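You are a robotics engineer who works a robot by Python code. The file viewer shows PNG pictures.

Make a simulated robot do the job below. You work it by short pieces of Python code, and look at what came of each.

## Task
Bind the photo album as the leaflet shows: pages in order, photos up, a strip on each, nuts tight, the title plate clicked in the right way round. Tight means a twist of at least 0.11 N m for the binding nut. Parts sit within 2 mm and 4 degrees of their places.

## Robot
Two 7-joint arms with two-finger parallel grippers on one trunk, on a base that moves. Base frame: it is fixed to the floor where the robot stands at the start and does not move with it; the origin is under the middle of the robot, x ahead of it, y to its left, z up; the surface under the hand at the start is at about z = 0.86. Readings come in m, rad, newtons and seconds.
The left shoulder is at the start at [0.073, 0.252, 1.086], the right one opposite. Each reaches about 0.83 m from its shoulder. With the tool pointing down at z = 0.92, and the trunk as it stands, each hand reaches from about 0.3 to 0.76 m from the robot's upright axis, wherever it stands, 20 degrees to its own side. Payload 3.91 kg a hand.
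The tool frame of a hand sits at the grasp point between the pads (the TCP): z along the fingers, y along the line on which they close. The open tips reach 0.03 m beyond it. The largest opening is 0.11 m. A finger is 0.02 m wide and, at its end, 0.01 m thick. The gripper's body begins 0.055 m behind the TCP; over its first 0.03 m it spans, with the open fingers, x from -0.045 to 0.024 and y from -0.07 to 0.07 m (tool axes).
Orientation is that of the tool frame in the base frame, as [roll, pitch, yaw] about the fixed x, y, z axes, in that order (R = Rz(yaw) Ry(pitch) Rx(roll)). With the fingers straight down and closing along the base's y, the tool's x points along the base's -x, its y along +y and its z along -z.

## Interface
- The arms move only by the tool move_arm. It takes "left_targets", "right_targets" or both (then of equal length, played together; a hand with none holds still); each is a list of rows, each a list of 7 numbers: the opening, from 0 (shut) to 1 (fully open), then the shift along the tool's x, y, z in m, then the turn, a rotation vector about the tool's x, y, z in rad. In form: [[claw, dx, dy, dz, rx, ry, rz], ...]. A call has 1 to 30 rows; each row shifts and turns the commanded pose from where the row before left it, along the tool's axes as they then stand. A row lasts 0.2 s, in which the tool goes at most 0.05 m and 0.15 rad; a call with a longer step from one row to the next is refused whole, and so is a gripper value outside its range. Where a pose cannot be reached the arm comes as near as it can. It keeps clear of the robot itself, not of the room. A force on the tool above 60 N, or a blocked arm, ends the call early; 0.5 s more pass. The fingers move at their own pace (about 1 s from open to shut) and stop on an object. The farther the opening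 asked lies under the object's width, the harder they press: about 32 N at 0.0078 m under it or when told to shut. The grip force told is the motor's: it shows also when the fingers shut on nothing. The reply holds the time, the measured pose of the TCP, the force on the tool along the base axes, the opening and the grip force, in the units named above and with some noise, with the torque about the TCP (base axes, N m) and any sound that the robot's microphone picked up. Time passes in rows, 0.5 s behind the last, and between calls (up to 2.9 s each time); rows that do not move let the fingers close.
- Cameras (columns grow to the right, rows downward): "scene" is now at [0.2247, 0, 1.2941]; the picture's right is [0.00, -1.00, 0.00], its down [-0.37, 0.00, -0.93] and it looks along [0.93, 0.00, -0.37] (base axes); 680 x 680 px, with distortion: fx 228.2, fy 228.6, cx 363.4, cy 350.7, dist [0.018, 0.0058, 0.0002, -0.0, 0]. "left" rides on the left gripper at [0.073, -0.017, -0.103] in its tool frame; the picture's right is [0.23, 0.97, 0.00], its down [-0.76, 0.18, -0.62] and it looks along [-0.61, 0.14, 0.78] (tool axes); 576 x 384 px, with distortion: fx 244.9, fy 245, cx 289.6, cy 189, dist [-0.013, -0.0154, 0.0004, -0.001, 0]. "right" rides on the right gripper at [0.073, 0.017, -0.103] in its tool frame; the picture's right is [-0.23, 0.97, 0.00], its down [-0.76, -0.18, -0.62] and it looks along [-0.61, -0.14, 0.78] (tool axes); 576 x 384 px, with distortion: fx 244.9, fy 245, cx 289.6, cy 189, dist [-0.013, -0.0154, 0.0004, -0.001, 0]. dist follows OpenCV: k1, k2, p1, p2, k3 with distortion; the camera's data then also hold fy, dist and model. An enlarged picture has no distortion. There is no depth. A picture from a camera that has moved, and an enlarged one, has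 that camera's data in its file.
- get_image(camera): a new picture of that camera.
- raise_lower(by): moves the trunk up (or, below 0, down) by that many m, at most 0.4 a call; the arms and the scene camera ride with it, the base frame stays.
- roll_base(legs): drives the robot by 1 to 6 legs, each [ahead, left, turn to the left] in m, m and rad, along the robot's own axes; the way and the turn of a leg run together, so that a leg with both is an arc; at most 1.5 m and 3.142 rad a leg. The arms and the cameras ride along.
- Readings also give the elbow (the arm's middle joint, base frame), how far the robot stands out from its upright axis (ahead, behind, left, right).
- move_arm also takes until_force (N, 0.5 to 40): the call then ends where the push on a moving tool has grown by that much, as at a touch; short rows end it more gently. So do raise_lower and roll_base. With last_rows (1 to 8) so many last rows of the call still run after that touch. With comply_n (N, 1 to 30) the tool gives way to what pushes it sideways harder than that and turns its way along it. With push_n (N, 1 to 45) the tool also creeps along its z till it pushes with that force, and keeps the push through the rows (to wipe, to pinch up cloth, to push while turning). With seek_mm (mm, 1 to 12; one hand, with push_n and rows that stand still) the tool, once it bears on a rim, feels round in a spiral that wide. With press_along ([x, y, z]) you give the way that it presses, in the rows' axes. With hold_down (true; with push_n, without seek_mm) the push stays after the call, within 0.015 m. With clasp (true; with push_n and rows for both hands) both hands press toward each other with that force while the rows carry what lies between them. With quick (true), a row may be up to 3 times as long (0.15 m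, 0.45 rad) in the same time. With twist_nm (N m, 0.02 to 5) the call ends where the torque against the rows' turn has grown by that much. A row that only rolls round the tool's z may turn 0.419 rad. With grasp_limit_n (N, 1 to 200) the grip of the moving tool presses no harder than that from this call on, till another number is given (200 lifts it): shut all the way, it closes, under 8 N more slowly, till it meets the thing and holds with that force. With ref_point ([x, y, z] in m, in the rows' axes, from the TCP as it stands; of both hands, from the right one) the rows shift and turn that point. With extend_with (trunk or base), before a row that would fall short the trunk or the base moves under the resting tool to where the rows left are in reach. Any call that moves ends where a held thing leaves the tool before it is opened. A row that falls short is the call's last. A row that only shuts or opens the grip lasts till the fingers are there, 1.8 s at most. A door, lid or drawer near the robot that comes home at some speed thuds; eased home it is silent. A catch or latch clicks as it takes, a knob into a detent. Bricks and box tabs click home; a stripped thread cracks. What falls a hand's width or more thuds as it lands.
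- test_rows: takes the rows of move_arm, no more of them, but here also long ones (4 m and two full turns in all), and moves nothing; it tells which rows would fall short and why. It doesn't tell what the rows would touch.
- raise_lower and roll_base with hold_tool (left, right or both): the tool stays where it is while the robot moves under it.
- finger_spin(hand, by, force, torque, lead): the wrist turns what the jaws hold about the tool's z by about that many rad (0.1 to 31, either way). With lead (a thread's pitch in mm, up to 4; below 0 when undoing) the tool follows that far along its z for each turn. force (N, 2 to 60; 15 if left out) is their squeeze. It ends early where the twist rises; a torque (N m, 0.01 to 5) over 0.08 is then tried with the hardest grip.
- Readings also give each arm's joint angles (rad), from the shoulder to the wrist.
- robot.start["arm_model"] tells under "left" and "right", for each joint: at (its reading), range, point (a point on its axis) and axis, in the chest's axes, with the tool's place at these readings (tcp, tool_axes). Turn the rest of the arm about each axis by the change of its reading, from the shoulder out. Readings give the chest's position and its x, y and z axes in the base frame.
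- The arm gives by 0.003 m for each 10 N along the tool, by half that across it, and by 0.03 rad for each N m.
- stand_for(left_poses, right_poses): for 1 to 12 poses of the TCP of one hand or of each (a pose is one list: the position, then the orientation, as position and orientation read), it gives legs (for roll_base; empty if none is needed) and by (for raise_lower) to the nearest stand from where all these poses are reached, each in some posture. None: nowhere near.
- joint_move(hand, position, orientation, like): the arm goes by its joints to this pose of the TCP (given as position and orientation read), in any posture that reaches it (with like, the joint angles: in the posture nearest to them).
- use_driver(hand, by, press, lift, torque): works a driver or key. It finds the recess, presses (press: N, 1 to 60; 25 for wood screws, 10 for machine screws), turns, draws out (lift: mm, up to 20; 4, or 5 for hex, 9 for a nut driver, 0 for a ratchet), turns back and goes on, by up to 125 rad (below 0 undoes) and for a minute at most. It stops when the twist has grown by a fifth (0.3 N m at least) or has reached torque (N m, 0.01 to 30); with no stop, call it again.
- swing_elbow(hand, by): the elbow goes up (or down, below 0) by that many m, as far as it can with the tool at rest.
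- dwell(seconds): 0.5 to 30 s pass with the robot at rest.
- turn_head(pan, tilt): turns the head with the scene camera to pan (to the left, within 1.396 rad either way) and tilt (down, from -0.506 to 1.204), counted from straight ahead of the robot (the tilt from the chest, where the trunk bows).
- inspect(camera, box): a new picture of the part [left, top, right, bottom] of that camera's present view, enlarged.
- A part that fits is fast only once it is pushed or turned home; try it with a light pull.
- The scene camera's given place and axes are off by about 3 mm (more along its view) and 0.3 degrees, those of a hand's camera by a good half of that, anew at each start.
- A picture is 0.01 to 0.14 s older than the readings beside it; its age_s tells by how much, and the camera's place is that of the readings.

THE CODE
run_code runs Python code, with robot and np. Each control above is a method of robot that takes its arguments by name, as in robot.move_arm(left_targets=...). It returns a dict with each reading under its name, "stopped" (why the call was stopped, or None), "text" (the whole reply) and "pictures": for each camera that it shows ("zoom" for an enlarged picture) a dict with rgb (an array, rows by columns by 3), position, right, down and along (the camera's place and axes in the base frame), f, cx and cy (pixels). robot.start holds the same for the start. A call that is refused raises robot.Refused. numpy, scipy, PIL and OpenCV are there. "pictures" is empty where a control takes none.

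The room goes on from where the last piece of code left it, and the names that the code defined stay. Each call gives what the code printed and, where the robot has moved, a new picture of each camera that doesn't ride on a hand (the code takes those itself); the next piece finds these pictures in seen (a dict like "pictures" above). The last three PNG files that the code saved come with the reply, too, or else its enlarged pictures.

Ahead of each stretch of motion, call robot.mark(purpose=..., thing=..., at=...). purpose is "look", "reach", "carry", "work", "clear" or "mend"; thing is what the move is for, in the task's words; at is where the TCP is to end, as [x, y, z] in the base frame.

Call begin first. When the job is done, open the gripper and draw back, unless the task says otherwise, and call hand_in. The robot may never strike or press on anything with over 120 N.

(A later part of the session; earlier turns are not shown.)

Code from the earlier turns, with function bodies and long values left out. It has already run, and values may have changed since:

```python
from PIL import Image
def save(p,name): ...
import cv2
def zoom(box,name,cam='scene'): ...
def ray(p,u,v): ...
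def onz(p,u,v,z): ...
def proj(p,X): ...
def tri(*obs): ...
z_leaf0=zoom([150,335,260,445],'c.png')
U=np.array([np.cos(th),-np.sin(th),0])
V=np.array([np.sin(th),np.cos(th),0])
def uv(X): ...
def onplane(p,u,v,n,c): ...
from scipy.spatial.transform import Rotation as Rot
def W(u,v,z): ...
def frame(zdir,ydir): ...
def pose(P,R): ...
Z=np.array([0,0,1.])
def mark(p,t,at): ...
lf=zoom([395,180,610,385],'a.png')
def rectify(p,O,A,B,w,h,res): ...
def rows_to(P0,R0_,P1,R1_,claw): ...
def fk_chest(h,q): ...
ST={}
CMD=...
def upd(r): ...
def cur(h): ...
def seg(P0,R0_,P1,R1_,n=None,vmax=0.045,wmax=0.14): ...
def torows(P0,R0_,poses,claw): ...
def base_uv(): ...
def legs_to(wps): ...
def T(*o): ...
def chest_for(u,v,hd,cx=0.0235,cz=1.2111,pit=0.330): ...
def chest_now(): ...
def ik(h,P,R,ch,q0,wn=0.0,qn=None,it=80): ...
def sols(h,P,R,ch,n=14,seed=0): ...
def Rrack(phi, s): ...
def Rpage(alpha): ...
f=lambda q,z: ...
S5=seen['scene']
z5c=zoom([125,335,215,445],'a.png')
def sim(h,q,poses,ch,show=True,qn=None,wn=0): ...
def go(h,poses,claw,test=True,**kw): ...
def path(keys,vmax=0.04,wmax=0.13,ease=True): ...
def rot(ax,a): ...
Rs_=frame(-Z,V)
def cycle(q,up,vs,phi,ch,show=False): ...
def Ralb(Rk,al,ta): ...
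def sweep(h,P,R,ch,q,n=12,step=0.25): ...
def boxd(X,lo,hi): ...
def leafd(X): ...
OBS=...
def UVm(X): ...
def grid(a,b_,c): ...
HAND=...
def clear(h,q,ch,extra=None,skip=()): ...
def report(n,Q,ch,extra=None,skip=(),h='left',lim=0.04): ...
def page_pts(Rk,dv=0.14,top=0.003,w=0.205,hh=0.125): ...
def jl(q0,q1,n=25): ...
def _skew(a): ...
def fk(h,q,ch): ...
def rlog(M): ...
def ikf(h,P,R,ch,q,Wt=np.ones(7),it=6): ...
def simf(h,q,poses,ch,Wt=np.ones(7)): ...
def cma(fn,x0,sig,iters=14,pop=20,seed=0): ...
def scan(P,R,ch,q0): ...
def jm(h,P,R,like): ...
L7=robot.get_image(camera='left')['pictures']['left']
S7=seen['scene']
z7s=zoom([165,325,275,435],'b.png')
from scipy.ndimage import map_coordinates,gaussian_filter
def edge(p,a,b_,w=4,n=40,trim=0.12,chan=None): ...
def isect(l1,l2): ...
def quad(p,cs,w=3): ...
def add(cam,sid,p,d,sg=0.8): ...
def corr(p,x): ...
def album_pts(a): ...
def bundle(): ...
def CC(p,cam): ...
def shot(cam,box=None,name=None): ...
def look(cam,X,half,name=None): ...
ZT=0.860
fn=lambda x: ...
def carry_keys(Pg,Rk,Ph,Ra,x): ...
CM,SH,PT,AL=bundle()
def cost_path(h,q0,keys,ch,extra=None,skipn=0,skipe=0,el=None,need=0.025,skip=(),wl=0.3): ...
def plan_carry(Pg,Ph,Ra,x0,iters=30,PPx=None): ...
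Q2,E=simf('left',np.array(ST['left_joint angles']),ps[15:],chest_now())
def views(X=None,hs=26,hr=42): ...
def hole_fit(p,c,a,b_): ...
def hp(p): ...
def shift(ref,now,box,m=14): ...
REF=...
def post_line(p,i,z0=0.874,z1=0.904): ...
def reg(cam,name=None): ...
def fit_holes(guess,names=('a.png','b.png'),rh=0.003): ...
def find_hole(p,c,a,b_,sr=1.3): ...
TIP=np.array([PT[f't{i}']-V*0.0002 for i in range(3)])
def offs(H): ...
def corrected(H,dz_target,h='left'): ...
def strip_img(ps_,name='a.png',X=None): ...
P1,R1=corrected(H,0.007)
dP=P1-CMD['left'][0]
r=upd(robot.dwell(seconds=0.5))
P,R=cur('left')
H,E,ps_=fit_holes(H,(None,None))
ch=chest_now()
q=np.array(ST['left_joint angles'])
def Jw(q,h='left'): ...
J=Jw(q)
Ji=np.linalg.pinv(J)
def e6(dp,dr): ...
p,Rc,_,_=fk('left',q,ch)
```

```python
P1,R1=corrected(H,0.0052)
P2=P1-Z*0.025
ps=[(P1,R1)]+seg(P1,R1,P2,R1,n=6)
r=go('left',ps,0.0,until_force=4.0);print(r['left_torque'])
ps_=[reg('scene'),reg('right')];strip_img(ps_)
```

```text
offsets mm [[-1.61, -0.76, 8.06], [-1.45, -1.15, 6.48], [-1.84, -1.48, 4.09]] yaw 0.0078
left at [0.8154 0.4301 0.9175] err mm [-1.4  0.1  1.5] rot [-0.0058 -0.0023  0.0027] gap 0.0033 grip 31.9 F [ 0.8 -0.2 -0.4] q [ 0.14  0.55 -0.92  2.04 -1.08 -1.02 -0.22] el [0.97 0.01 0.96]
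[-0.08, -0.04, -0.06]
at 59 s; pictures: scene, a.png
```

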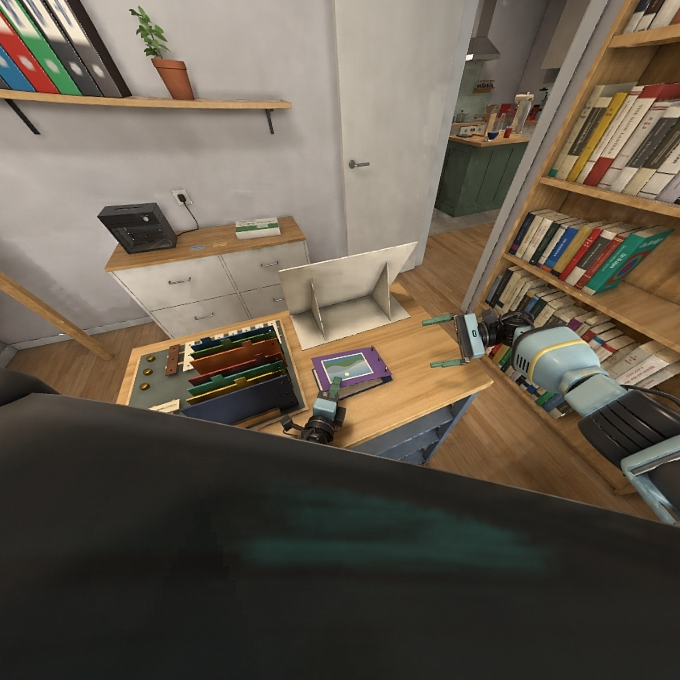

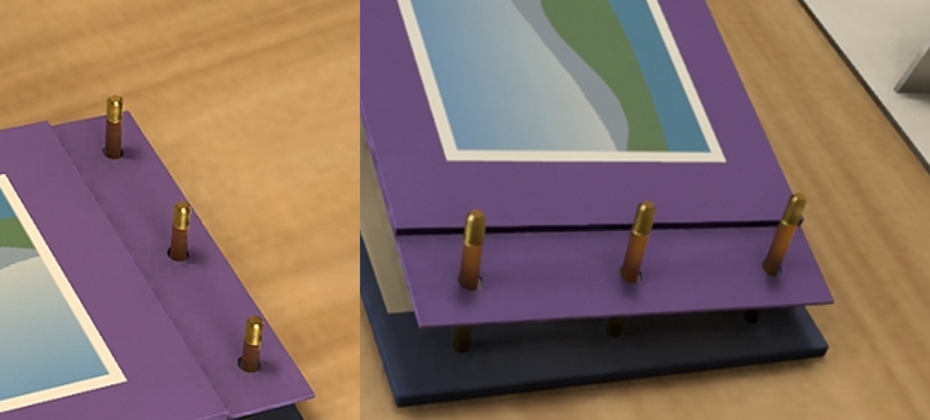

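```python
P,R=CMD['left'];back=-R[:,2].copy();back[2]=0;back/=np.linalg.norm(back)
Pb=P+back*0.06
mark('clear','page 7',Pb)
r=go('left',[(P,R)]*3+seg(P,R,Pb,R,n=4),[0.2,0.4,0.58]+[0.58]*4)
ps_=[reg('scene','a.png'),reg('right','b.png')]
```

```text
left at [0.8678 0.3949 0.9172] err mm [ 1.7 -0.8  1.2] rot [-0.0026  0.004   0.003 ] gap 0.0635 grip 0.0 F [ 0.4 -0.2  0.1] q [ 0.    0.58 -0.96  2.14 -1.23 -1.07 -0.19] el [ 1.   -0.02  0.97]
at 61 s; pictures: scene, a.png, b.png
```

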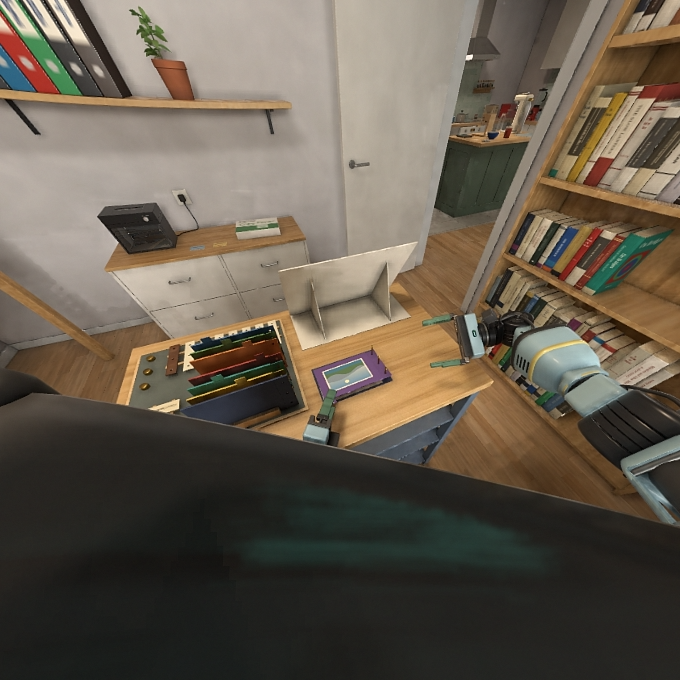

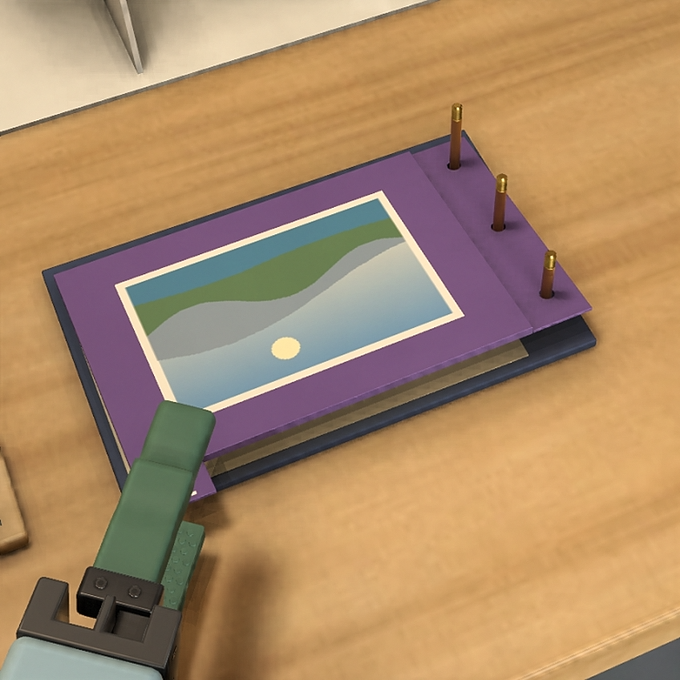

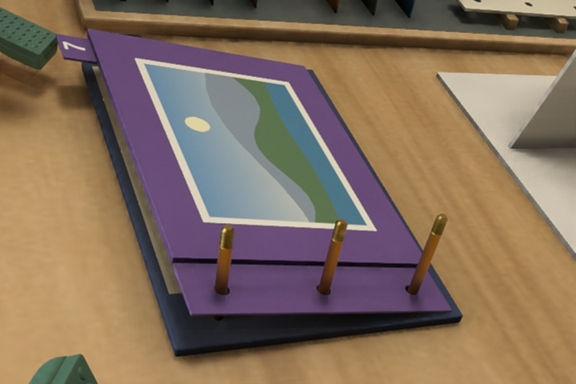

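```python
a=look('right',W(0.83,0.41,0.885),40,'a.png');b=look('right',W(0.76,0.59,0.875),40,'b.png');c=shot('left',None,'c.png')
```

```text
at 61 s; pictures: a.png, b.png, c.png
```

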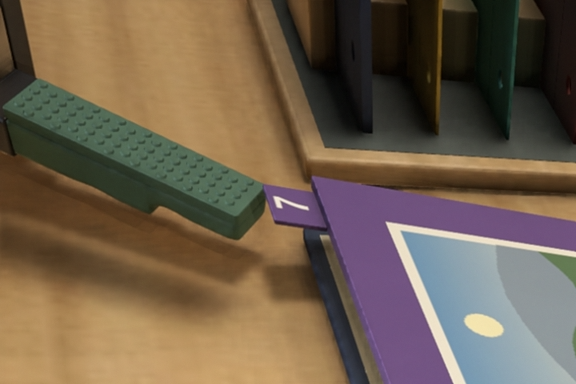

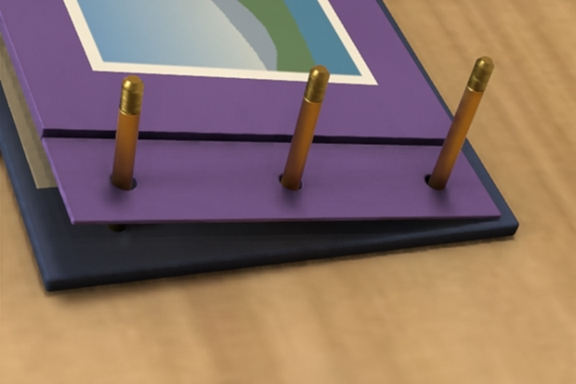

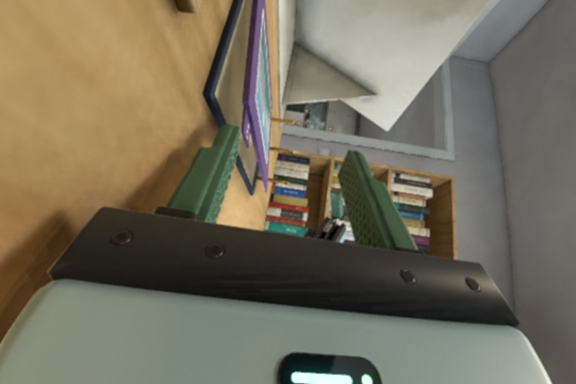

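```python
s7=corr(z7s,CM['scene']+SH['s7']);l7=corr(L7,CM['left']+SH['l7']);s5=corr(z5c,CM['scene']+SH['s5'])
print('brown',[T((s7,*a),(s5,*c)) for a,c in [((57,146),(183,100)),((48,209),(166,172)),((39,278),(148,252))]])
for z in (0.875,0.88):
    print(z,'scene',[uv(onz(s7,*q,z)).round(4) for q in [(57,146),(48,209),(39,278),(152,125),(327,78),(412,55),(494,33),(574,12)]])
    print(z,'left',[uv(onz(l7,q[0]/2-.25,q[1]/2-.25,z)).round(4) for q in [(996,25),(1064,56),(859,68),(930,91),(994,114),(812,124),(877,143),(935,160),(834,185),(797,221),(769,246),(817,257)]])
a=shot('scene',[150,305,310,405],'a.png')
```

```text
brown [(array([0.4481, 0.0141, 0.8807]), 0.0), (array([0.4912, 0.0124, 0.8785]), 0.0), (array([0.5361, 0.0115, 0.8769]), 0.0)]
0.875 scene [array([0.441 , 0.0105, 0.875 ]), array([0.4872, 0.0102, 0.875 ]), array([0.5341, 0.0102, 0.875 ]), array([0.4443, 0.0552, 0.875 ]), array([0.4438, 0.141 , 0.875 ]), array([0.4433, 0.1846, 0.875 ]), array([0.4431, 0.2279, 0.875 ]), array([0.4432, 0.2714, 0.875 ])]
0.875 left [array([0.4929, 0.1019, 0.875 ]), array([0.4463, 0.1022, 0.875 ]), array([0.539 , 0.1459, 0.875 ]), array([0.4921, 0.1456, 0.875 ]), array([0.4457, 0.1458, 0.875 ]), array([0.5392, 0.1888, 0.875 ]), array([0.4915, 0.1887, 0.875 ]), array([0.4467, 0.1882, 0.875 ]), array([0.4909, 0.2324, 0.875 ]), array([0.4904, 0.2793, 0.875 ]), array([0.4917, 0.3196, 0.875 ]), array([0.4438, 0.3189, 0.875 ])]
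0.88 scene [array([0.4472, 0.0137, 0.88  ]), array([0.493 , 0.0134, 0.88  ]), array([0.5395, 0.0135, 0.88  ]), array([0.4505, 0.058 , 0.88  ]), array([0.45  , 0.1431, 0.88  ]), array([0.4496, 0.1863, 0.88  ]), array([0.4493, 0.2292, 0.88  ]), array([0.4495, 0.2723, 0.88  ])]
0.88 left [array([0.4968, 0.0994, 0.88  ]), array([0.4511, 0.0997, 0.88  ]), array([0.542 , 0.1426, 0.88  ]), array([0.496 , 0.1422, 0.88  ]), array([0.4505, 0.1424, 0.88  ]), array([0.5423, 0.1846, 0.88  ]), array([0.4954, 0.1845, 0.88  ]), array([0.4515, 0.184 , 0.88  ]), array([0.4949, 0.2274, 0.88  ]), array([0.4943, 0.2734, 0.88  ]), array([0.4956, 0.313 , 0.88  ]), array([0.4486, 0.3122, 0.88  ])]
at 61 s; pictures: a.png
```

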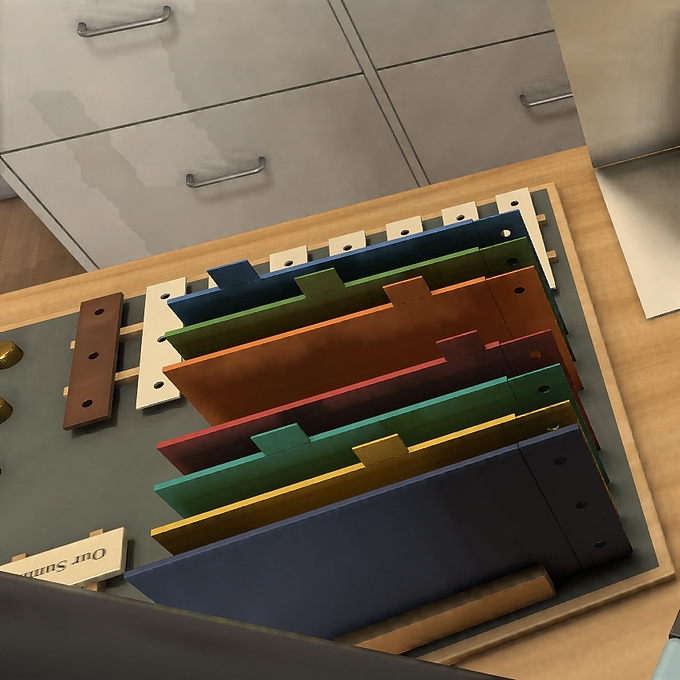

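```python
print('base corner',uv(onz(a,648,316,0.862)),uv(onz(a,593,166,0.862)),'tray',uv(onz(a,553,184,0.868)),uv(onz(a,674,572,0.868)))
b=shot('scene',[262,250,342,330],'a.png')
z5=corr(S5,CM['scene'])
print('top corner',T((CC(S7,'scene'),279,270),(CC(z_leaf0,'scene'),612,92)),T((CC(S7,'scene'),279,270),(CC(lf,'scene'),668,222)))
print('strip1',uv(onz(a,514,203,0.879)),uv(onz(a,496,194,0.879)),uv(onz(a,527,187,0.879)))
```

```text
base corner [0.5975 0.3864 0.862 ] [0.4049 0.3846 0.862 ] tray [0.4226 0.3481 0.868 ] [0.8171 0.3501 0.868 ]
top corner (array([0.5622, 0.3872, 1.1258]), 0.0032) (array([0.5606, 0.3876, 1.1257]), 0.0026)
strip1 [0.4475 0.3148 0.879 ] [0.4303 0.3029 0.879 ] [0.4316 0.3279 0.879 ]
at 61 s; pictures: a.png
```

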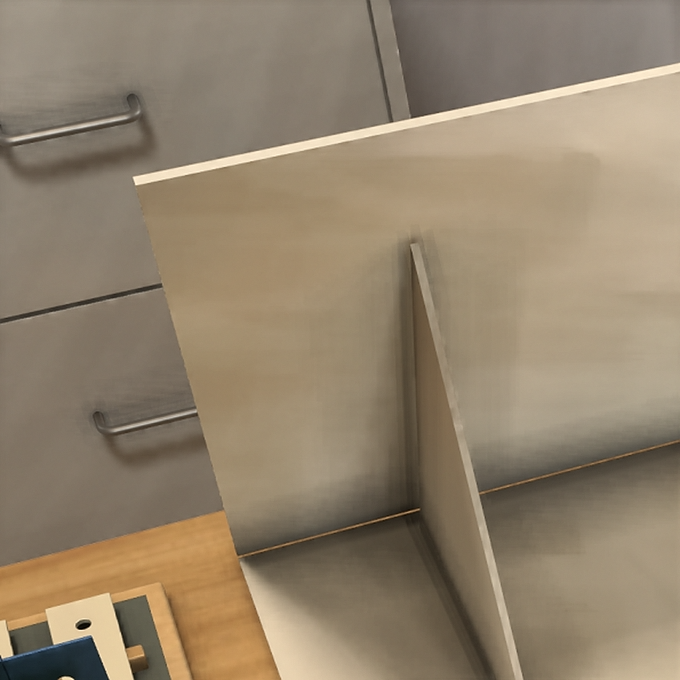

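```python
def leafd(X):
    a=np.array([0.405,0.862]);b_=np.array([0.562,1.128]);p=X[:,[0,2]];t_=np.clip((p-a)@(b_-a)/((b_-a)@(b_-a)),0,1)
    return np.hypot(np.linalg.norm(p-a-t_[:,None]*(b_-a),axis=1),np.maximum(np.maximum(0.385-X[:,1],X[:,1]-0.81),0))
OBS['leaf']=leafd
OBS['posts']=lambda X:boxd(X,[0.69,0.57,0.86],[0.825,0.605,0.91])
FING=grid([-0.01,0.01],[-0.03,0.03],[0.03,0.0,-0.03])
def strip_keys(P0,R0_,Pend,x,ext=0.0):
    bk=-R0_[:,2].copy();bk[2]=0;bk/=np.linalg.norm(bk);k=[(P0,R0_)]
    if ext: k.append((P0+bk*ext,R0_))
    rv=rlog(Rs_@R0_.T)
    return k+[(W(*x[0:3]),Rot.from_rotvec(0.15*rv+W(*x[3:6])).as_matrix()@R0_),(W(*x[6:9]),Rot.from_rotvec(0.7*rv+W(*x[9:12])).as_matrix()@R0_),(Pend+Z*0.125+U*0.005,Rs_),(Pend,Rs_)]
def plan_strip(Pend,x0,ext,iters=30,P0R0=None,q0=None):
    ch=chest_now();q0=np.array(ST['left_joint angles']) if q0 is None else q0;P0,R0_=CMD['left'] if P0R0 is None else P0R0
    sk=[('hand','table'),('wrist','table'),('held','table')]
    fn=lambda x:cost_path('left',q0,strip_keys(P0,R0_,Pend,x,ext)+[(Pend-Z*0.03,Rs_)],ch,FING,need=0.03,skip=sk)+100*max(0,0.97-x[2])
    bst=cma(fn,x0,[.02,.03,.015,.1,.1,.1]*2,iters=iters,pop=24);print(round(bst[0],2),bst[1].round(3))
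    ps=path(strip_keys(P0,R0_,Pend,bst[1],ext));Q,E=simf('left',q0,ps+[(Pend-Z*0.03,Rs_)],ch);print(round(E,4),Q[:,3].max().round(2),end='');report('',Q,ch,FING,lim=0.03)
    return bst[1],ps,Q
Pst=W(0.494,0.272,0.9035)
XS,ps,Q=plan_strip(Pst+Z*0.03,[0.82,0.43,1.02,0,0,0, 0.66,0.37,1.09,0,0,0],0.014,iters=40)
for q,(P,R) in list(zip(Q,ps))[::2]:print(uv(P).round(3),uv(R[:,2]).round(2),q.round(2),uv(fk('left',q,ch)[2][3]).round(2))
```

```text
7.13 [ 0.812  0.427  1.02   0.027  0.011  0.048  0.679  0.341  1.08  -0.018  0.21  -0.068]
0.0003 2.45 22 q [ 1.19  0.63 -0.88  0.72  1.04 -1.49 -2.56] el [0.76 0.13 1.13] dq 0.26 min|j6| 1.08 {'fore2-rack': 0.025, 'hand-table': 0.013, 'hand-rack': 0.027, 'held-table': 0.014}
[0.875 0.39  0.921] [-0.81  0.57 -0.14] [-0.02  0.6  -0.96  2.18 -1.2  -1.08 -0.23] [ 1.   -0.03  0.97]
[0.84  0.416 0.984] [-0.78  0.58 -0.23] [ 0.14  0.58 -0.88  2.35 -0.79 -1.17 -0.59] [0.96 0.   0.97]
[0.798 0.425 1.031] [-0.72  0.59 -0.36] [ 0.35  0.64 -0.77  2.43 -0.33 -1.31 -0.85] [0.9  0.02 0.99]
[0.765 0.408 1.054] [-0.61  0.6  -0.52] [ 0.52  0.8  -0.67  2.45  0.17 -1.36 -1.04] [0.85 0.01 1.04]
[0.732 0.379 1.072] [-0.49  0.55 -0.67] [ 0.67  0.96 -0.6   2.38  0.62 -1.36 -1.25] [ 0.82 -0.02  1.09]
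[0.693 0.349 1.08 ] [-0.37  0.47 -0.8 ] [ 0.8   1.06 -0.59  2.22  0.97 -1.39 -1.55] [ 0.8  -0.03  1.13]
[0.631 0.32  1.079] [-0.25  0.33 -0.91] [ 0.96  1.03 -0.63  1.92  1.17 -1.53 -1.85] [ 0.79 -0.01  1.15]
[0.559 0.293 1.073] [-0.15  0.2  -0.97] [ 1.13  0.94 -0.7   1.53  1.19 -1.67 -2.13] [0.77 0.03 1.16]
[0.5   0.272 1.06 ] [-0.01  0.02 -1.  ] [ 1.35  0.76 -0.84  1.01  1.09 -1.8  -2.44] [0.75 0.09 1.18]
[0.495 0.272 0.987] [ 0.  0. -1.] [ 1.27  0.71 -0.86  0.9   1.06 -1.67 -2.49] [0.75 0.11 1.16]
[0.494 0.272 0.934] [ 0.  0. -1.] [ 1.21  0.67 -0.88  0.8   1.05 -1.55 -2.53] [0.76 0.12 1.14]
at 61 s; pictures: none, as the robot has not moved
```

```python
P,R=CMD['left'];Pb=P+back*0.014
ps=[(Pb,R),(Pb+Z*0.012,R)]+path(strip_keys(Pb+Z*0.012,R,Pst+Z*0.03,XS,0))
Q,E=simf('left',np.array(ST['left_joint angles']),ps,chest_now());report('',Q,chest_now(),FING,lim=0.03)
mark('reach','a strip for page 7',Pst)
r=go('left',ps,[0.58]*4+[0.29]*(len(ps)-4))
a=shot('left',[150,20,450,220],'a.png');b=reg('right','b.png')
```

```text
22 q [ 1.21  0.67 -0.87  0.8   1.04 -1.55 -2.53] el [0.76 0.12 1.14] dq 0.27 min|j6| 1.08 {'fore2-rack': 0.024, 'hand-table': 0.007, 'hand-rack': 0.027, 'held-table': 0.022}
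left at [0.4942 0.2722 0.9365] err mm [0.2 0.2 3. ] rot [-0.0016 -0.001  -0.0011] gap 0.0315 grip 0.1 F [ 0.1 -0.1 -0.6] q [ 1.21  0.68 -0.87  0.82  1.04 -1.57 -2.52] el [0.76 0.12 1.14]
at 66 s; pictures: scene, a.png, b.png
```

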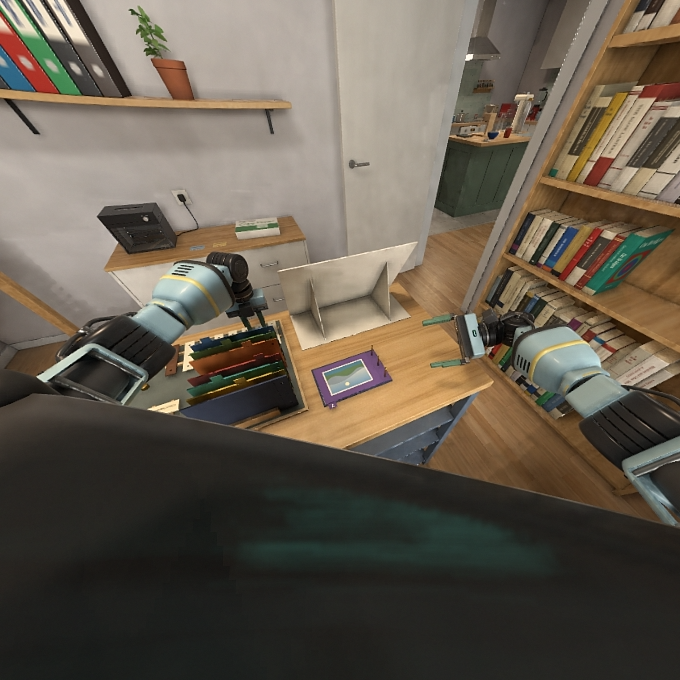

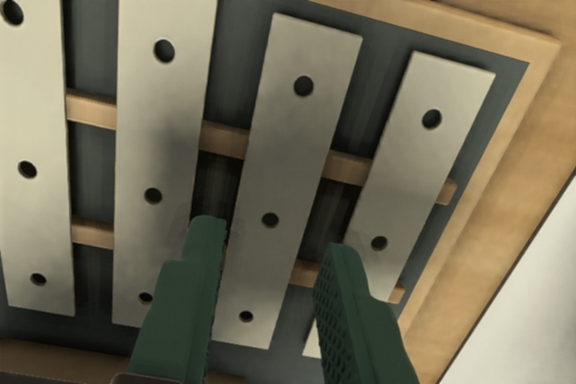

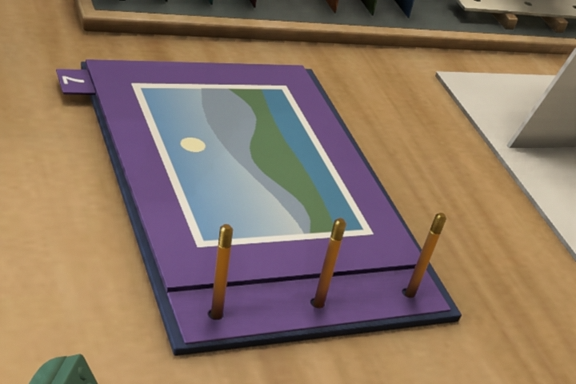

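```python
for z in (0.877,0.879,0.881):
    print(z,[uv(onz(a,*q,z)).round(4) for q in [(303,86),(270,220),(246,316),(164,50),(153,195),(431,118),(379,242)]])
print('corners',[uv(onz(a,*q,0.879)).round(4) for q in [(274,14),(363,35),(269,349),(216,343)]])
s=reg('scene','a.png')
```

```text
0.877 [array([0.4496, 0.2745, 0.877 ]), array([0.4962, 0.2748, 0.877 ]), array([0.5428, 0.2749, 0.877 ]), array([0.4495, 0.2311, 0.877 ]), array([0.4962, 0.2311, 0.877 ]), array([0.4493, 0.3178, 0.877 ]), array([0.4957, 0.3181, 0.877 ])]
0.879 [array([0.4492, 0.2743, 0.879 ]), array([0.4953, 0.2745, 0.879 ]), array([0.5412, 0.2747, 0.879 ]), array([0.4492, 0.2314, 0.879 ]), array([0.4953, 0.2315, 0.879 ]), array([0.449 , 0.3171, 0.879 ]), array([0.4948, 0.3174, 0.879 ])]
0.881 [array([0.4489, 0.274 , 0.881 ]), array([0.4943, 0.2743, 0.881 ]), array([0.5397, 0.2744, 0.881 ]), array([0.4488, 0.2317, 0.881 ]), array([0.4943, 0.2318, 0.881 ]), array([0.4486, 0.3163, 0.881 ]), array([0.4938, 0.3166, 0.881 ])]
corners [array([0.4332, 0.2612, 0.879 ]), array([0.4324, 0.2877, 0.879 ]), array([0.5575, 0.2887, 0.879 ]), array([0.5594, 0.2644, 0.879 ])]
at 66 s; pictures: a.png
```

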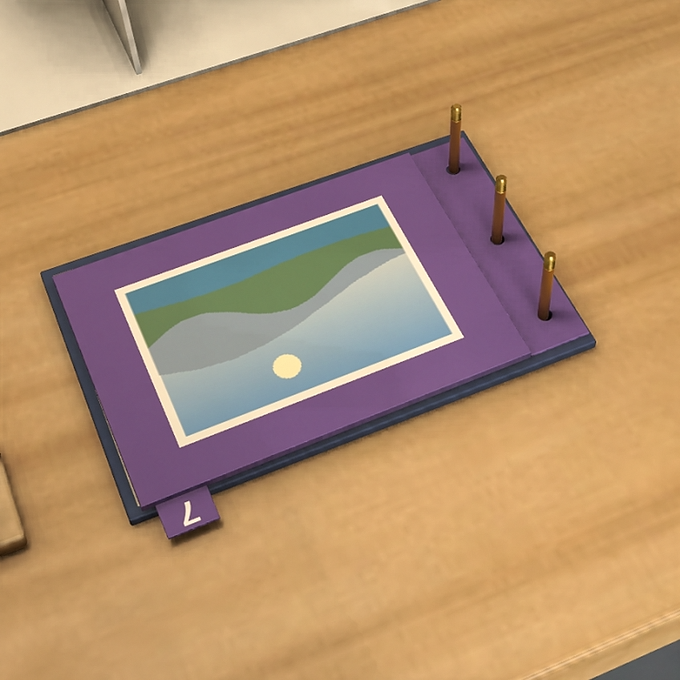

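```python
print('page7',[(uv(onz(s,*q,0.869)-PT['b1'])*1000).round(1) for q in [(53,274),(139,501),(531,352),(410,154)]],'cover',[(uv(onz(s,*q,0.8644)-PT['b1'])*1000).round(1) for q in [(41,272),(131,519),(595,340),(463,131)]])
Pst=W(0.4953,0.2745,0.9035)
Pc=Pst-Z*0.0022   # the arm lags about 2.5 mm on the way down
ps=seg(*CMD['left'],Pc+Z*0.018,Rs_,n=1)+seg(Pc+Z*0.018,Rs_,Pc,Rs_,n=2)
r=go('left',ps+[ps[-1]]*2,[0.29]*4+[0.0])
a=shot('left',[150,20,450,220],'a.png')
```

```text
page7 [array([ -58.5, -193.5,    4.6]), array([  64.4, -192. ,    4.6]), array([ 64.1, -16.2,   4.6]), array([-59.1, -18.4,   4.6])] cover [array([ -65.3, -197.9,    0. ]), array([  68.2, -197.1,    0. ]), array([67.1, 13.9,  0. ]), array([-65.9,  13. ,   0. ])]
left at [0.4937 0.2745 0.9008] err mm [-1.6  0.  -0.5] rot [-0.0016 -0.001  -0.0011] gap 0.0258 grip 32.1 F [ 0.9 -0.   0.6] q [ 1.18  0.63 -0.87  0.73  1.02 -1.49 -2.56] el [0.76 0.13 1.13]
at 67 s; pictures: scene, a.png
```

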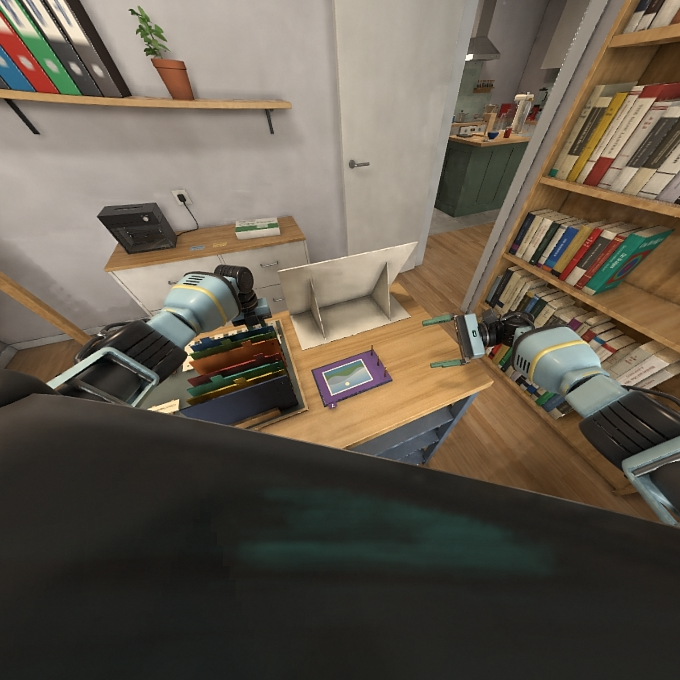

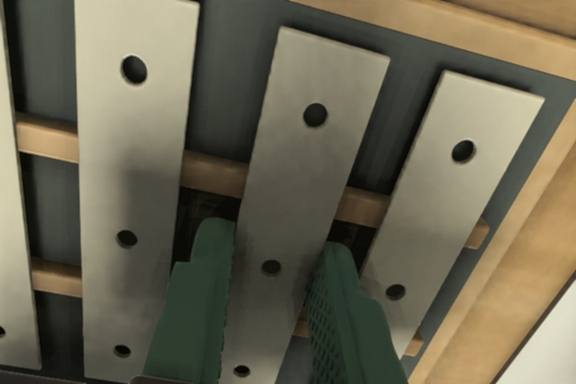

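```python
STRIP=grid([-0.063,0,0.063],[-0.013,0.013],[0.03])
def post_keys(P0,Pend):
    v0=uv(P0)[1]
    return [(P0,Rs_),(P0+Z*0.06,Rs_),(W(0.525,min(v0+0.01,0.30),1.058),Rs_),(W(0.66,min(v0+0.16,0.345),1.068),Rs_),(W(0.745,0.53,1.02),Rs_),(Pend+Z*0.012,Rs_)]
def slow(P0,P1,R,n): return seg(P0,R,P1,R,n=n)
Pm,Rm=cur('left');SOFF=W(0.4953,0.2745,0.8773)-Pm;print(uv(SOFF))
Pend=TIP[1]+Z*0.013-SOFF
ps=path(post_keys(CMD['left'][0],Pend))+slow(Pend+Z*0.012,Pend,Rs_,2)
Q,E=simf('left',np.array(ST['left_joint angles']),ps,chest_now());print(E);report('',Q,chest_now(),STRIP,lim=0.035)
mark('carry','the strip for page 7',Pend)
r=go('left',ps,0.0)
ps_=[reg('scene','a.png'),reg('right','b.png')]
```

```text
[ 0.0016 -0.     -0.0235]
4.823087017719535e-05
 19 q [ 1.2   0.12 -1.05  1.13  0.92 -1.71 -1.7 ] el [0.82 0.29 1.11] dq 0.18 min|j6| 1.54 {'hand-leaf': 0.029, 'hand-rhand': 0.029, 'held-table': 0.034, 'held-rack': 0.012, 'held-posts': 0.004}
left at [0.7554 0.5884 0.9421] err mm [-0.3  0.1 -1.6] rot [-0.0016 -0.001  -0.0011] gap 0.0258 grip 31.9 F [ 0.4 -0.4 -0.1] q [ 1.34  0.18 -1.31  1.13  1.16 -1.58 -1.62] el [0.8  0.28 1.14]
registration weak scene [(array([ 0.401 , -0.1424]), 0.7177525758743286), (array([nan, nan]), 0)]
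at 71 s; pictures: scene, a.png, b.png
```

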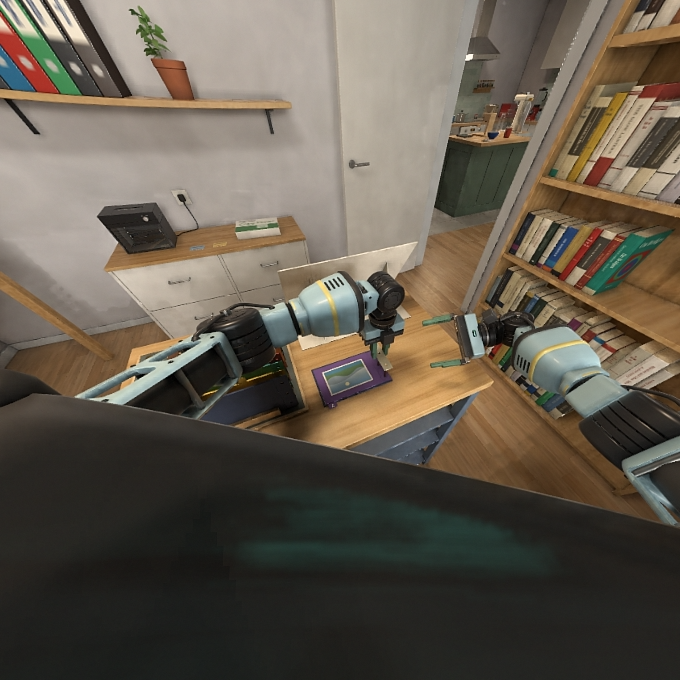

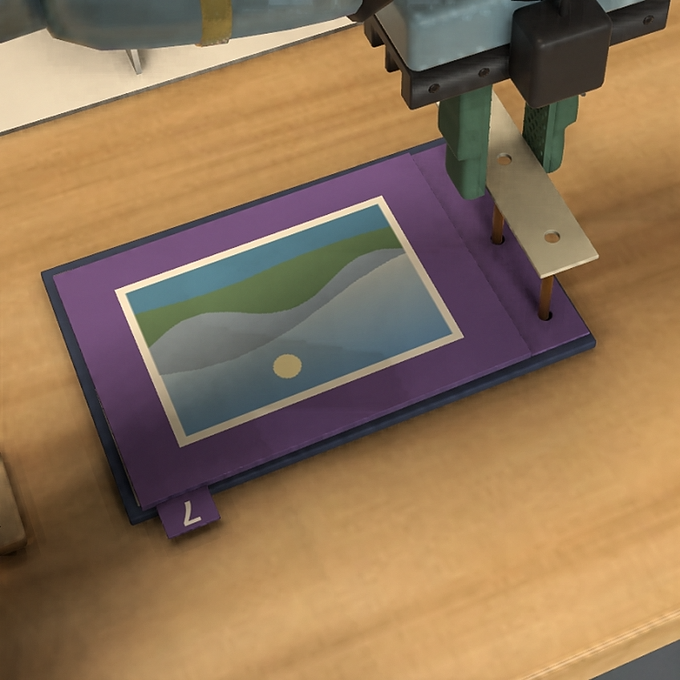

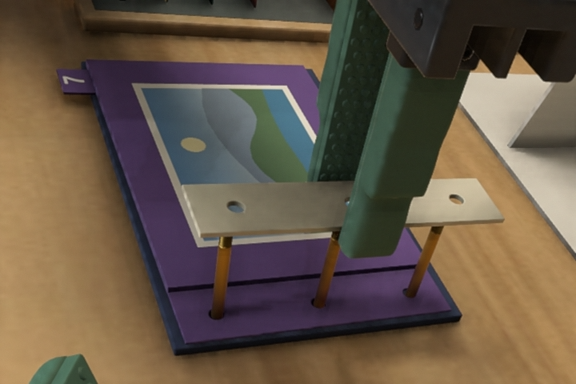

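```python
def reg(cam,name=None):
    now=shot(cam,REF[cam]['box'],name);rf=REF[cam]['p'];S=[shift(rf,now,b_) for b_ in REF[cam]['patch'][:2]]
    good=[s for s,c in S if c>0.8]
    if not good:
        if cam!='scene':print('registration weak',cam,S)
        return now
    d=np.mean(good,0);q=dict(rf);q['rgb']=now['rgb'];q['cx']=rf['cx']+d[0];q['cy']=rf['cy']+d[1];q['shift']=d;return q
def measure(guess,use=((0,1,2),(0,1,2)),rh=0.003,name='a.png'):
    """lateral offset (du,dv,yaw) of a part's holes from the post axes, and its height over the tips"""
    ps_=[reg('scene'),reg('right')];A=[];b_=[];px={};marks=[]
    for k,p in enumerate(ps_):
        for i in use[k]:
            X=guess[i];c=proj(p,X);a=abs(proj(p,X+p['right']*rh)[0]-c[0]);o,d=ray(p,*c)
            c=find_hole(p,c,a,a*abs(d[2])*0.82);px[k,i]=c;o,d=ray(p,*c)
            n=np.cross(d,Z);n/=np.linalg.norm(n);nu=uv(n)
            A.append([nu[0],nu[1],nu[1]*0.046*(1-i)]);b_.append(n@(o-TIP[i]))
    A=np.array(A);b_=np.array(b_);x=np.linalg.lstsq(np.vstack([A,[0,0,0.008]]),np.r_[b_,0],rcond=None)[0]
    zs=[]
    for (k,i),c in px.items():
        o,d=ray(ps_[k],*c);Xa=TIP[i]+W(x[0],x[1]+x[2]*0.046*(1-i),0);t_=((Xa-o)[:2]@d[:2])/(d[:2]@d[:2]);zs.append((i,(o+d*t_)[2]-TIP[i][2]))
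    zs=np.array(zs);zf=np.linalg.lstsq(np.c_[np.ones(len(zs)),1-zs[:,0]],zs[:,1],rcond=None)[0]
    print('du,dv mm',(x[:2]*1000).round(2),'yaw',round(x[2],4),'z over tips',(zf*1000).round(1),'res',((A@x-b_)*1000).round(2))
    vis=[]
    for k,p in enumerate(ps_):
        q=dict(p);im=np.ascontiguousarray(np.asarray(p['rgb']).astype(np.uint8)).copy()
        for (kk,i),c in px.items():
            if kk==k: im[int(round(c[1])),int(round(c[0]))]=(255,0,0);cv2.circle(im,(int(round(c[0]*16)),int(round(c[1]*16))),16*15,(0,255,0),1,cv2.LINE_AA,4)
        q['rgb']=im;vis.append(q)
    strip_img(vis,name);return x,zf
def fix(x,dz,h='left'):
    P,R=CMD[h];c=TIP[1]+W(x[0],x[1],0);Ry=rot(Z,-x[2]);return c+Ry@(P-c)-W(x[0],x[1],dz),Ry@R
Pm,Rm=cur('left');G=np.array([Pm+SOFF+U*0.046*(1-i) for i in range(3)]);print(uv(G[1]-TIP[1]))
x,zf=measure(G,((0,1),(0,2)))
```

```text
[-0.0003  0.0001  0.0114]
du,dv mm [-1.87  1.08] yaw -0.0195 z over tips [10.7 -0.3] res [-0.09  0.12  0.1  -0.11]
at 71 s; pictures: a.png
```

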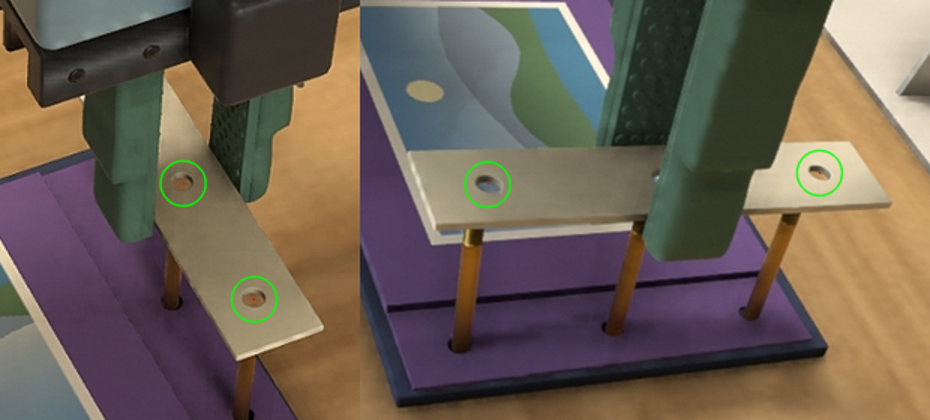

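```python
a=shot('left',[150,20,450,220],'a.png')
vs_=look('scene',TIP[1]+Z*0.005+U*0.02,17,'b.png');vr_=look('right',TIP[1]+Z*0.0,38,'c.png')
Pm,Rm=cur('left')
hl=[find_hole(a,np.array(c,float),r_,r2,0.6) for c,r_,r2 in [((315,115),12,12),((271,267),9.5,7.5),((241,371),8,5.5)]];print(hl)
HT=np.array([onplane(a,*c,Rm[:,2],Rm[:,2]@Pm+0.0225) for c in hl]);print([(Rm.T@(X-Pm)*1000).round(2) for X in HT],[(uv(X-TIP[2-i])*1000).round(2) for i,X in enumerate(HT)])
```

```text
[array([314.5737, 115.1779]), array([270.953 , 268.3254]), array([241.6392, 368.9628])]
[array([44.2 ,  1.13, 22.5 ]), array([-1.69,  0.8 , 22.5 ]), array([-46.21,   0.26,  22.5 ])] [array([-0.17,  1.34, 12.4 ]), array([-0.19,  0.93, 12.45]), array([-1.56,  0.3 , 12.49])]
at 71 s; pictures: a.png, b.png, c.png
```

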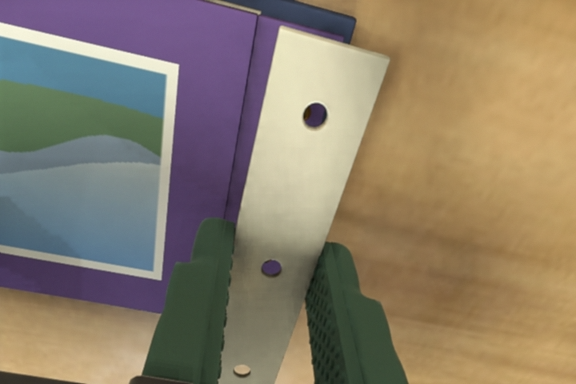

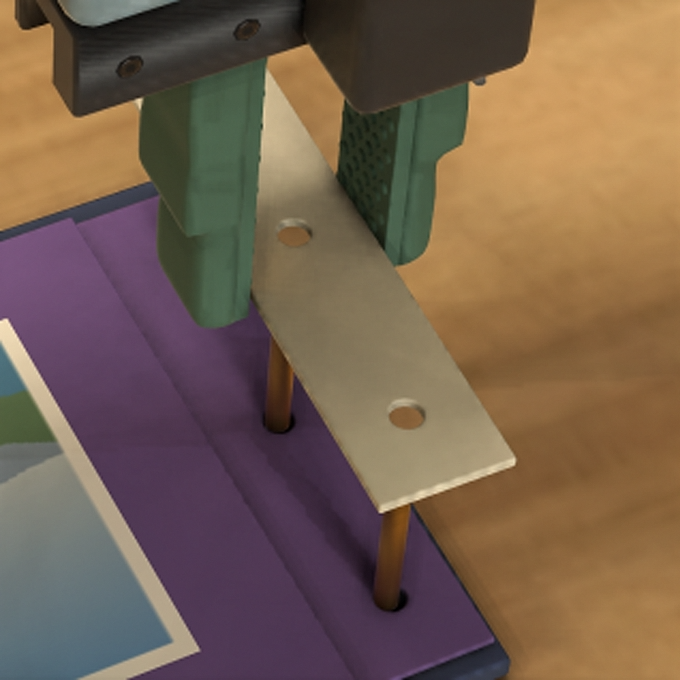

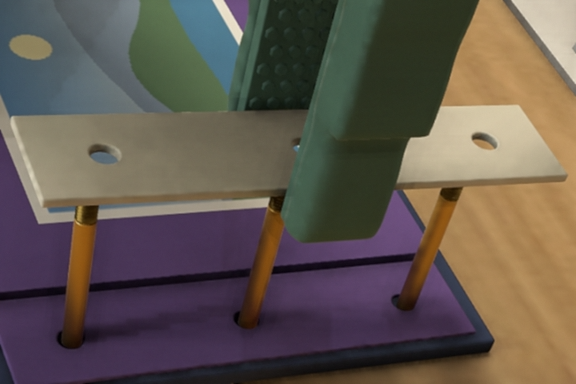

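```python
def regzoom(cam,X,half):
    w_=reg(cam);z_=look(cam,X,half);q=dict(z_)
    for k in('position','right','down','along'):q[k]=w_[k]
    if 'shift' in w_:
        s=z_['f']/w_['f'];q['cx']=z_['cx']+w_['shift'][0]*s;q['cy']=z_['cy']+w_['shift'][1]*s
    return q
def rim_find(p,X,rh,nrm=Z,sr=0.0045):
    im=gaussian_filter(np.asarray(p['rgb']).astype(float),(0.8,0.8,0));im=np.log(im+25)
    gx=np.gradient(im,axis=1);gy=np.gradient(im,axis=0)
    e1=np.cross(nrm,U);e1/=np.linalg.norm(e1);e2=np.cross(nrm,e1);an=np.linspace(0,2*np.pi,40,endpoint=False)
    c=proj(p,X);ring=np.array([proj(p,X+rh*(np.cos(t_)*e1+np.sin(t_)*e2))-c for t_ in an])
    tg=np.roll(ring,-1,0)-np.roll(ring,1,0);nn=np.c_[tg[:,1],-tg[:,0]];nn/=np.linalg.norm(nn,axis=1)[:,None]
    def score(C):
        Xs=C[:,None,:]+ring[None];co=[Xs[...,1],Xs[...,0]]
        g_=np.stack([map_coordinates(gx[...,k],co,order=1)*nn[:,0]+map_coordinates(gy[...,k],co,order=1)*nn[:,1] for k in range(3)],-1)
        return np.sqrt(np.linalg.norm(g_,axis=-1)+1e-3).mean(1)
    R_=sr*p['f']/((X-p['position'])@p['along'])
    for rad,st in((R_,1.0),(1.2,0.2)):
        a=np.arange(-rad,rad+1e-6,st);C=c+np.stack(np.meshgrid(a,a),-1).reshape(-1,2);sc=score(C);c=C[np.argmax(sc)]
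    return c,ring,sc.max()
def measure(guess,use=((0,1,2),(0,1,2)),rh=0.0032,nrm=Z,name='a.png'):
    Xc=guess[1];ps_=[regzoom('scene',Xc+U*0.005,20),regzoom('right',Xc-Z*0.008,40)];A=[];b_=[];px={};vis=[]
    for k,p in enumerate(ps_):
        im=np.ascontiguousarray(np.asarray(p['rgb']).astype(np.uint8)).copy()
        for i in use[k]:
            c,ring,sc=rim_find(p,guess[i],rh,nrm);px[k,i]=c;o,d=ray(p,*c)
            for w_ in ring[::4]: cv2.circle(im,tuple(int(round(t_*16)) for t_ in c+w_),14,(255,0,0),-1,cv2.LINE_AA,4)
            n=np.cross(d,Z);n/=np.linalg.norm(n);nu=uv(n);A.append([nu[0],nu[1],nu[1]*0.046*(1-i)]);b_.append(n@(o-TIP[i]))
        vis.append(im)
    A=np.array(A);b_=np.array(b_);x=np.linalg.lstsq(np.vstack([A,[0,0,0.008]]),np.r_[b_,0],rcond=None)[0];zs=[]
    for (k,i),c in px.items():
        o,d=ray(ps_[k],*c);Xa=TIP[i]+W(x[0],x[1]+x[2]*0.046*(1-i),0);t_=((Xa-o)[:2]@d[:2])/(d[:2]@d[:2]);zs.append((i,(o+d*t_)[2]-TIP[i][2]))
    zs=np.array(zs);zf=np.linalg.lstsq(np.c_[np.ones(len(zs)),1-zs[:,0]],zs[:,1],rcond=None)[0]
    print('du,dv mm',(x[:2]*1000).round(2),'yaw',round(x[2],4),'z over tips',(zf*1000).round(1),(zs[:,1]*1000).round(1),'res',((A@x-b_)*1000).round(2))
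    Image.fromarray(np.hstack([cv2.resize(vis[0][60:620,120:560],(302,384),interpolation=cv2.INTER_AREA),vis[1]])).save(name);return x,zf
G=TIP+W(-0.0018,0.001,0.012)
for rh in (0.0031,0.0033):x,zf=measure(G,((0,1),(0,2)),rh)
```

```text
du,dv mm [-2.    1.09] yaw -0.0182 z over tips [10.6 -0.2] [10.3  9.9 10.8 11.1] res [-0.08  0.12  0.1  -0.1 ]
du,dv mm [-2.23  0.7 ] yaw -0.0167 z over tips [10.8 -0.1] [10.9 10.8 10.5 10.8] res [-0.21  0.28  0.2  -0.21]
at 71 s; pictures: a.png
```

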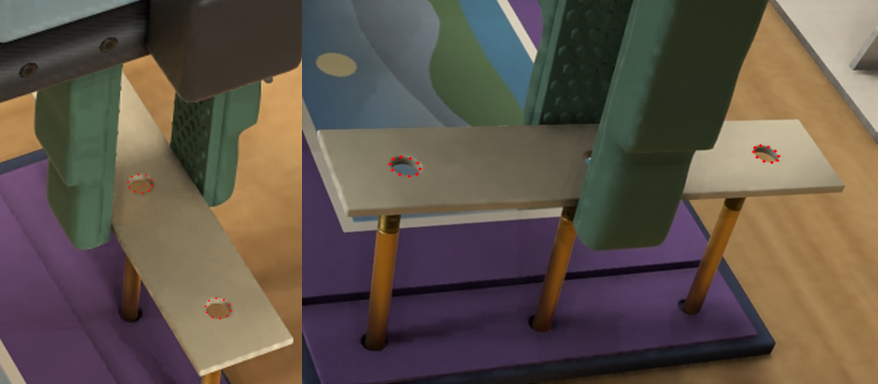

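```python
P1,R1=fix(np.array([-0.002,0.00105,-0.0155]),0.002)
P2=P1.copy();P2[2]=0.9015
r=go('left',[(P1,R1)]+seg(P1,R1,P2,R1,n=8),0.0,until_force=5.0)
ps_=[reg('scene'),reg('right')];strip_img(ps_,X=TIP[1]-Z*0.02)
```

```text
left at [0.7581 0.5878 0.9017] err mm [0.4 0.6 0.2] rot [-0.0036 -0.0001 -0.0006] gap 0.0258 grip 32.1 F [ 0.   0.3 -0.1] q [ 1.29  0.16 -1.36  1.07  1.15 -1.49 -1.63] el [0.81 0.29 1.13]
at 74 s; pictures: scene, a.png
```

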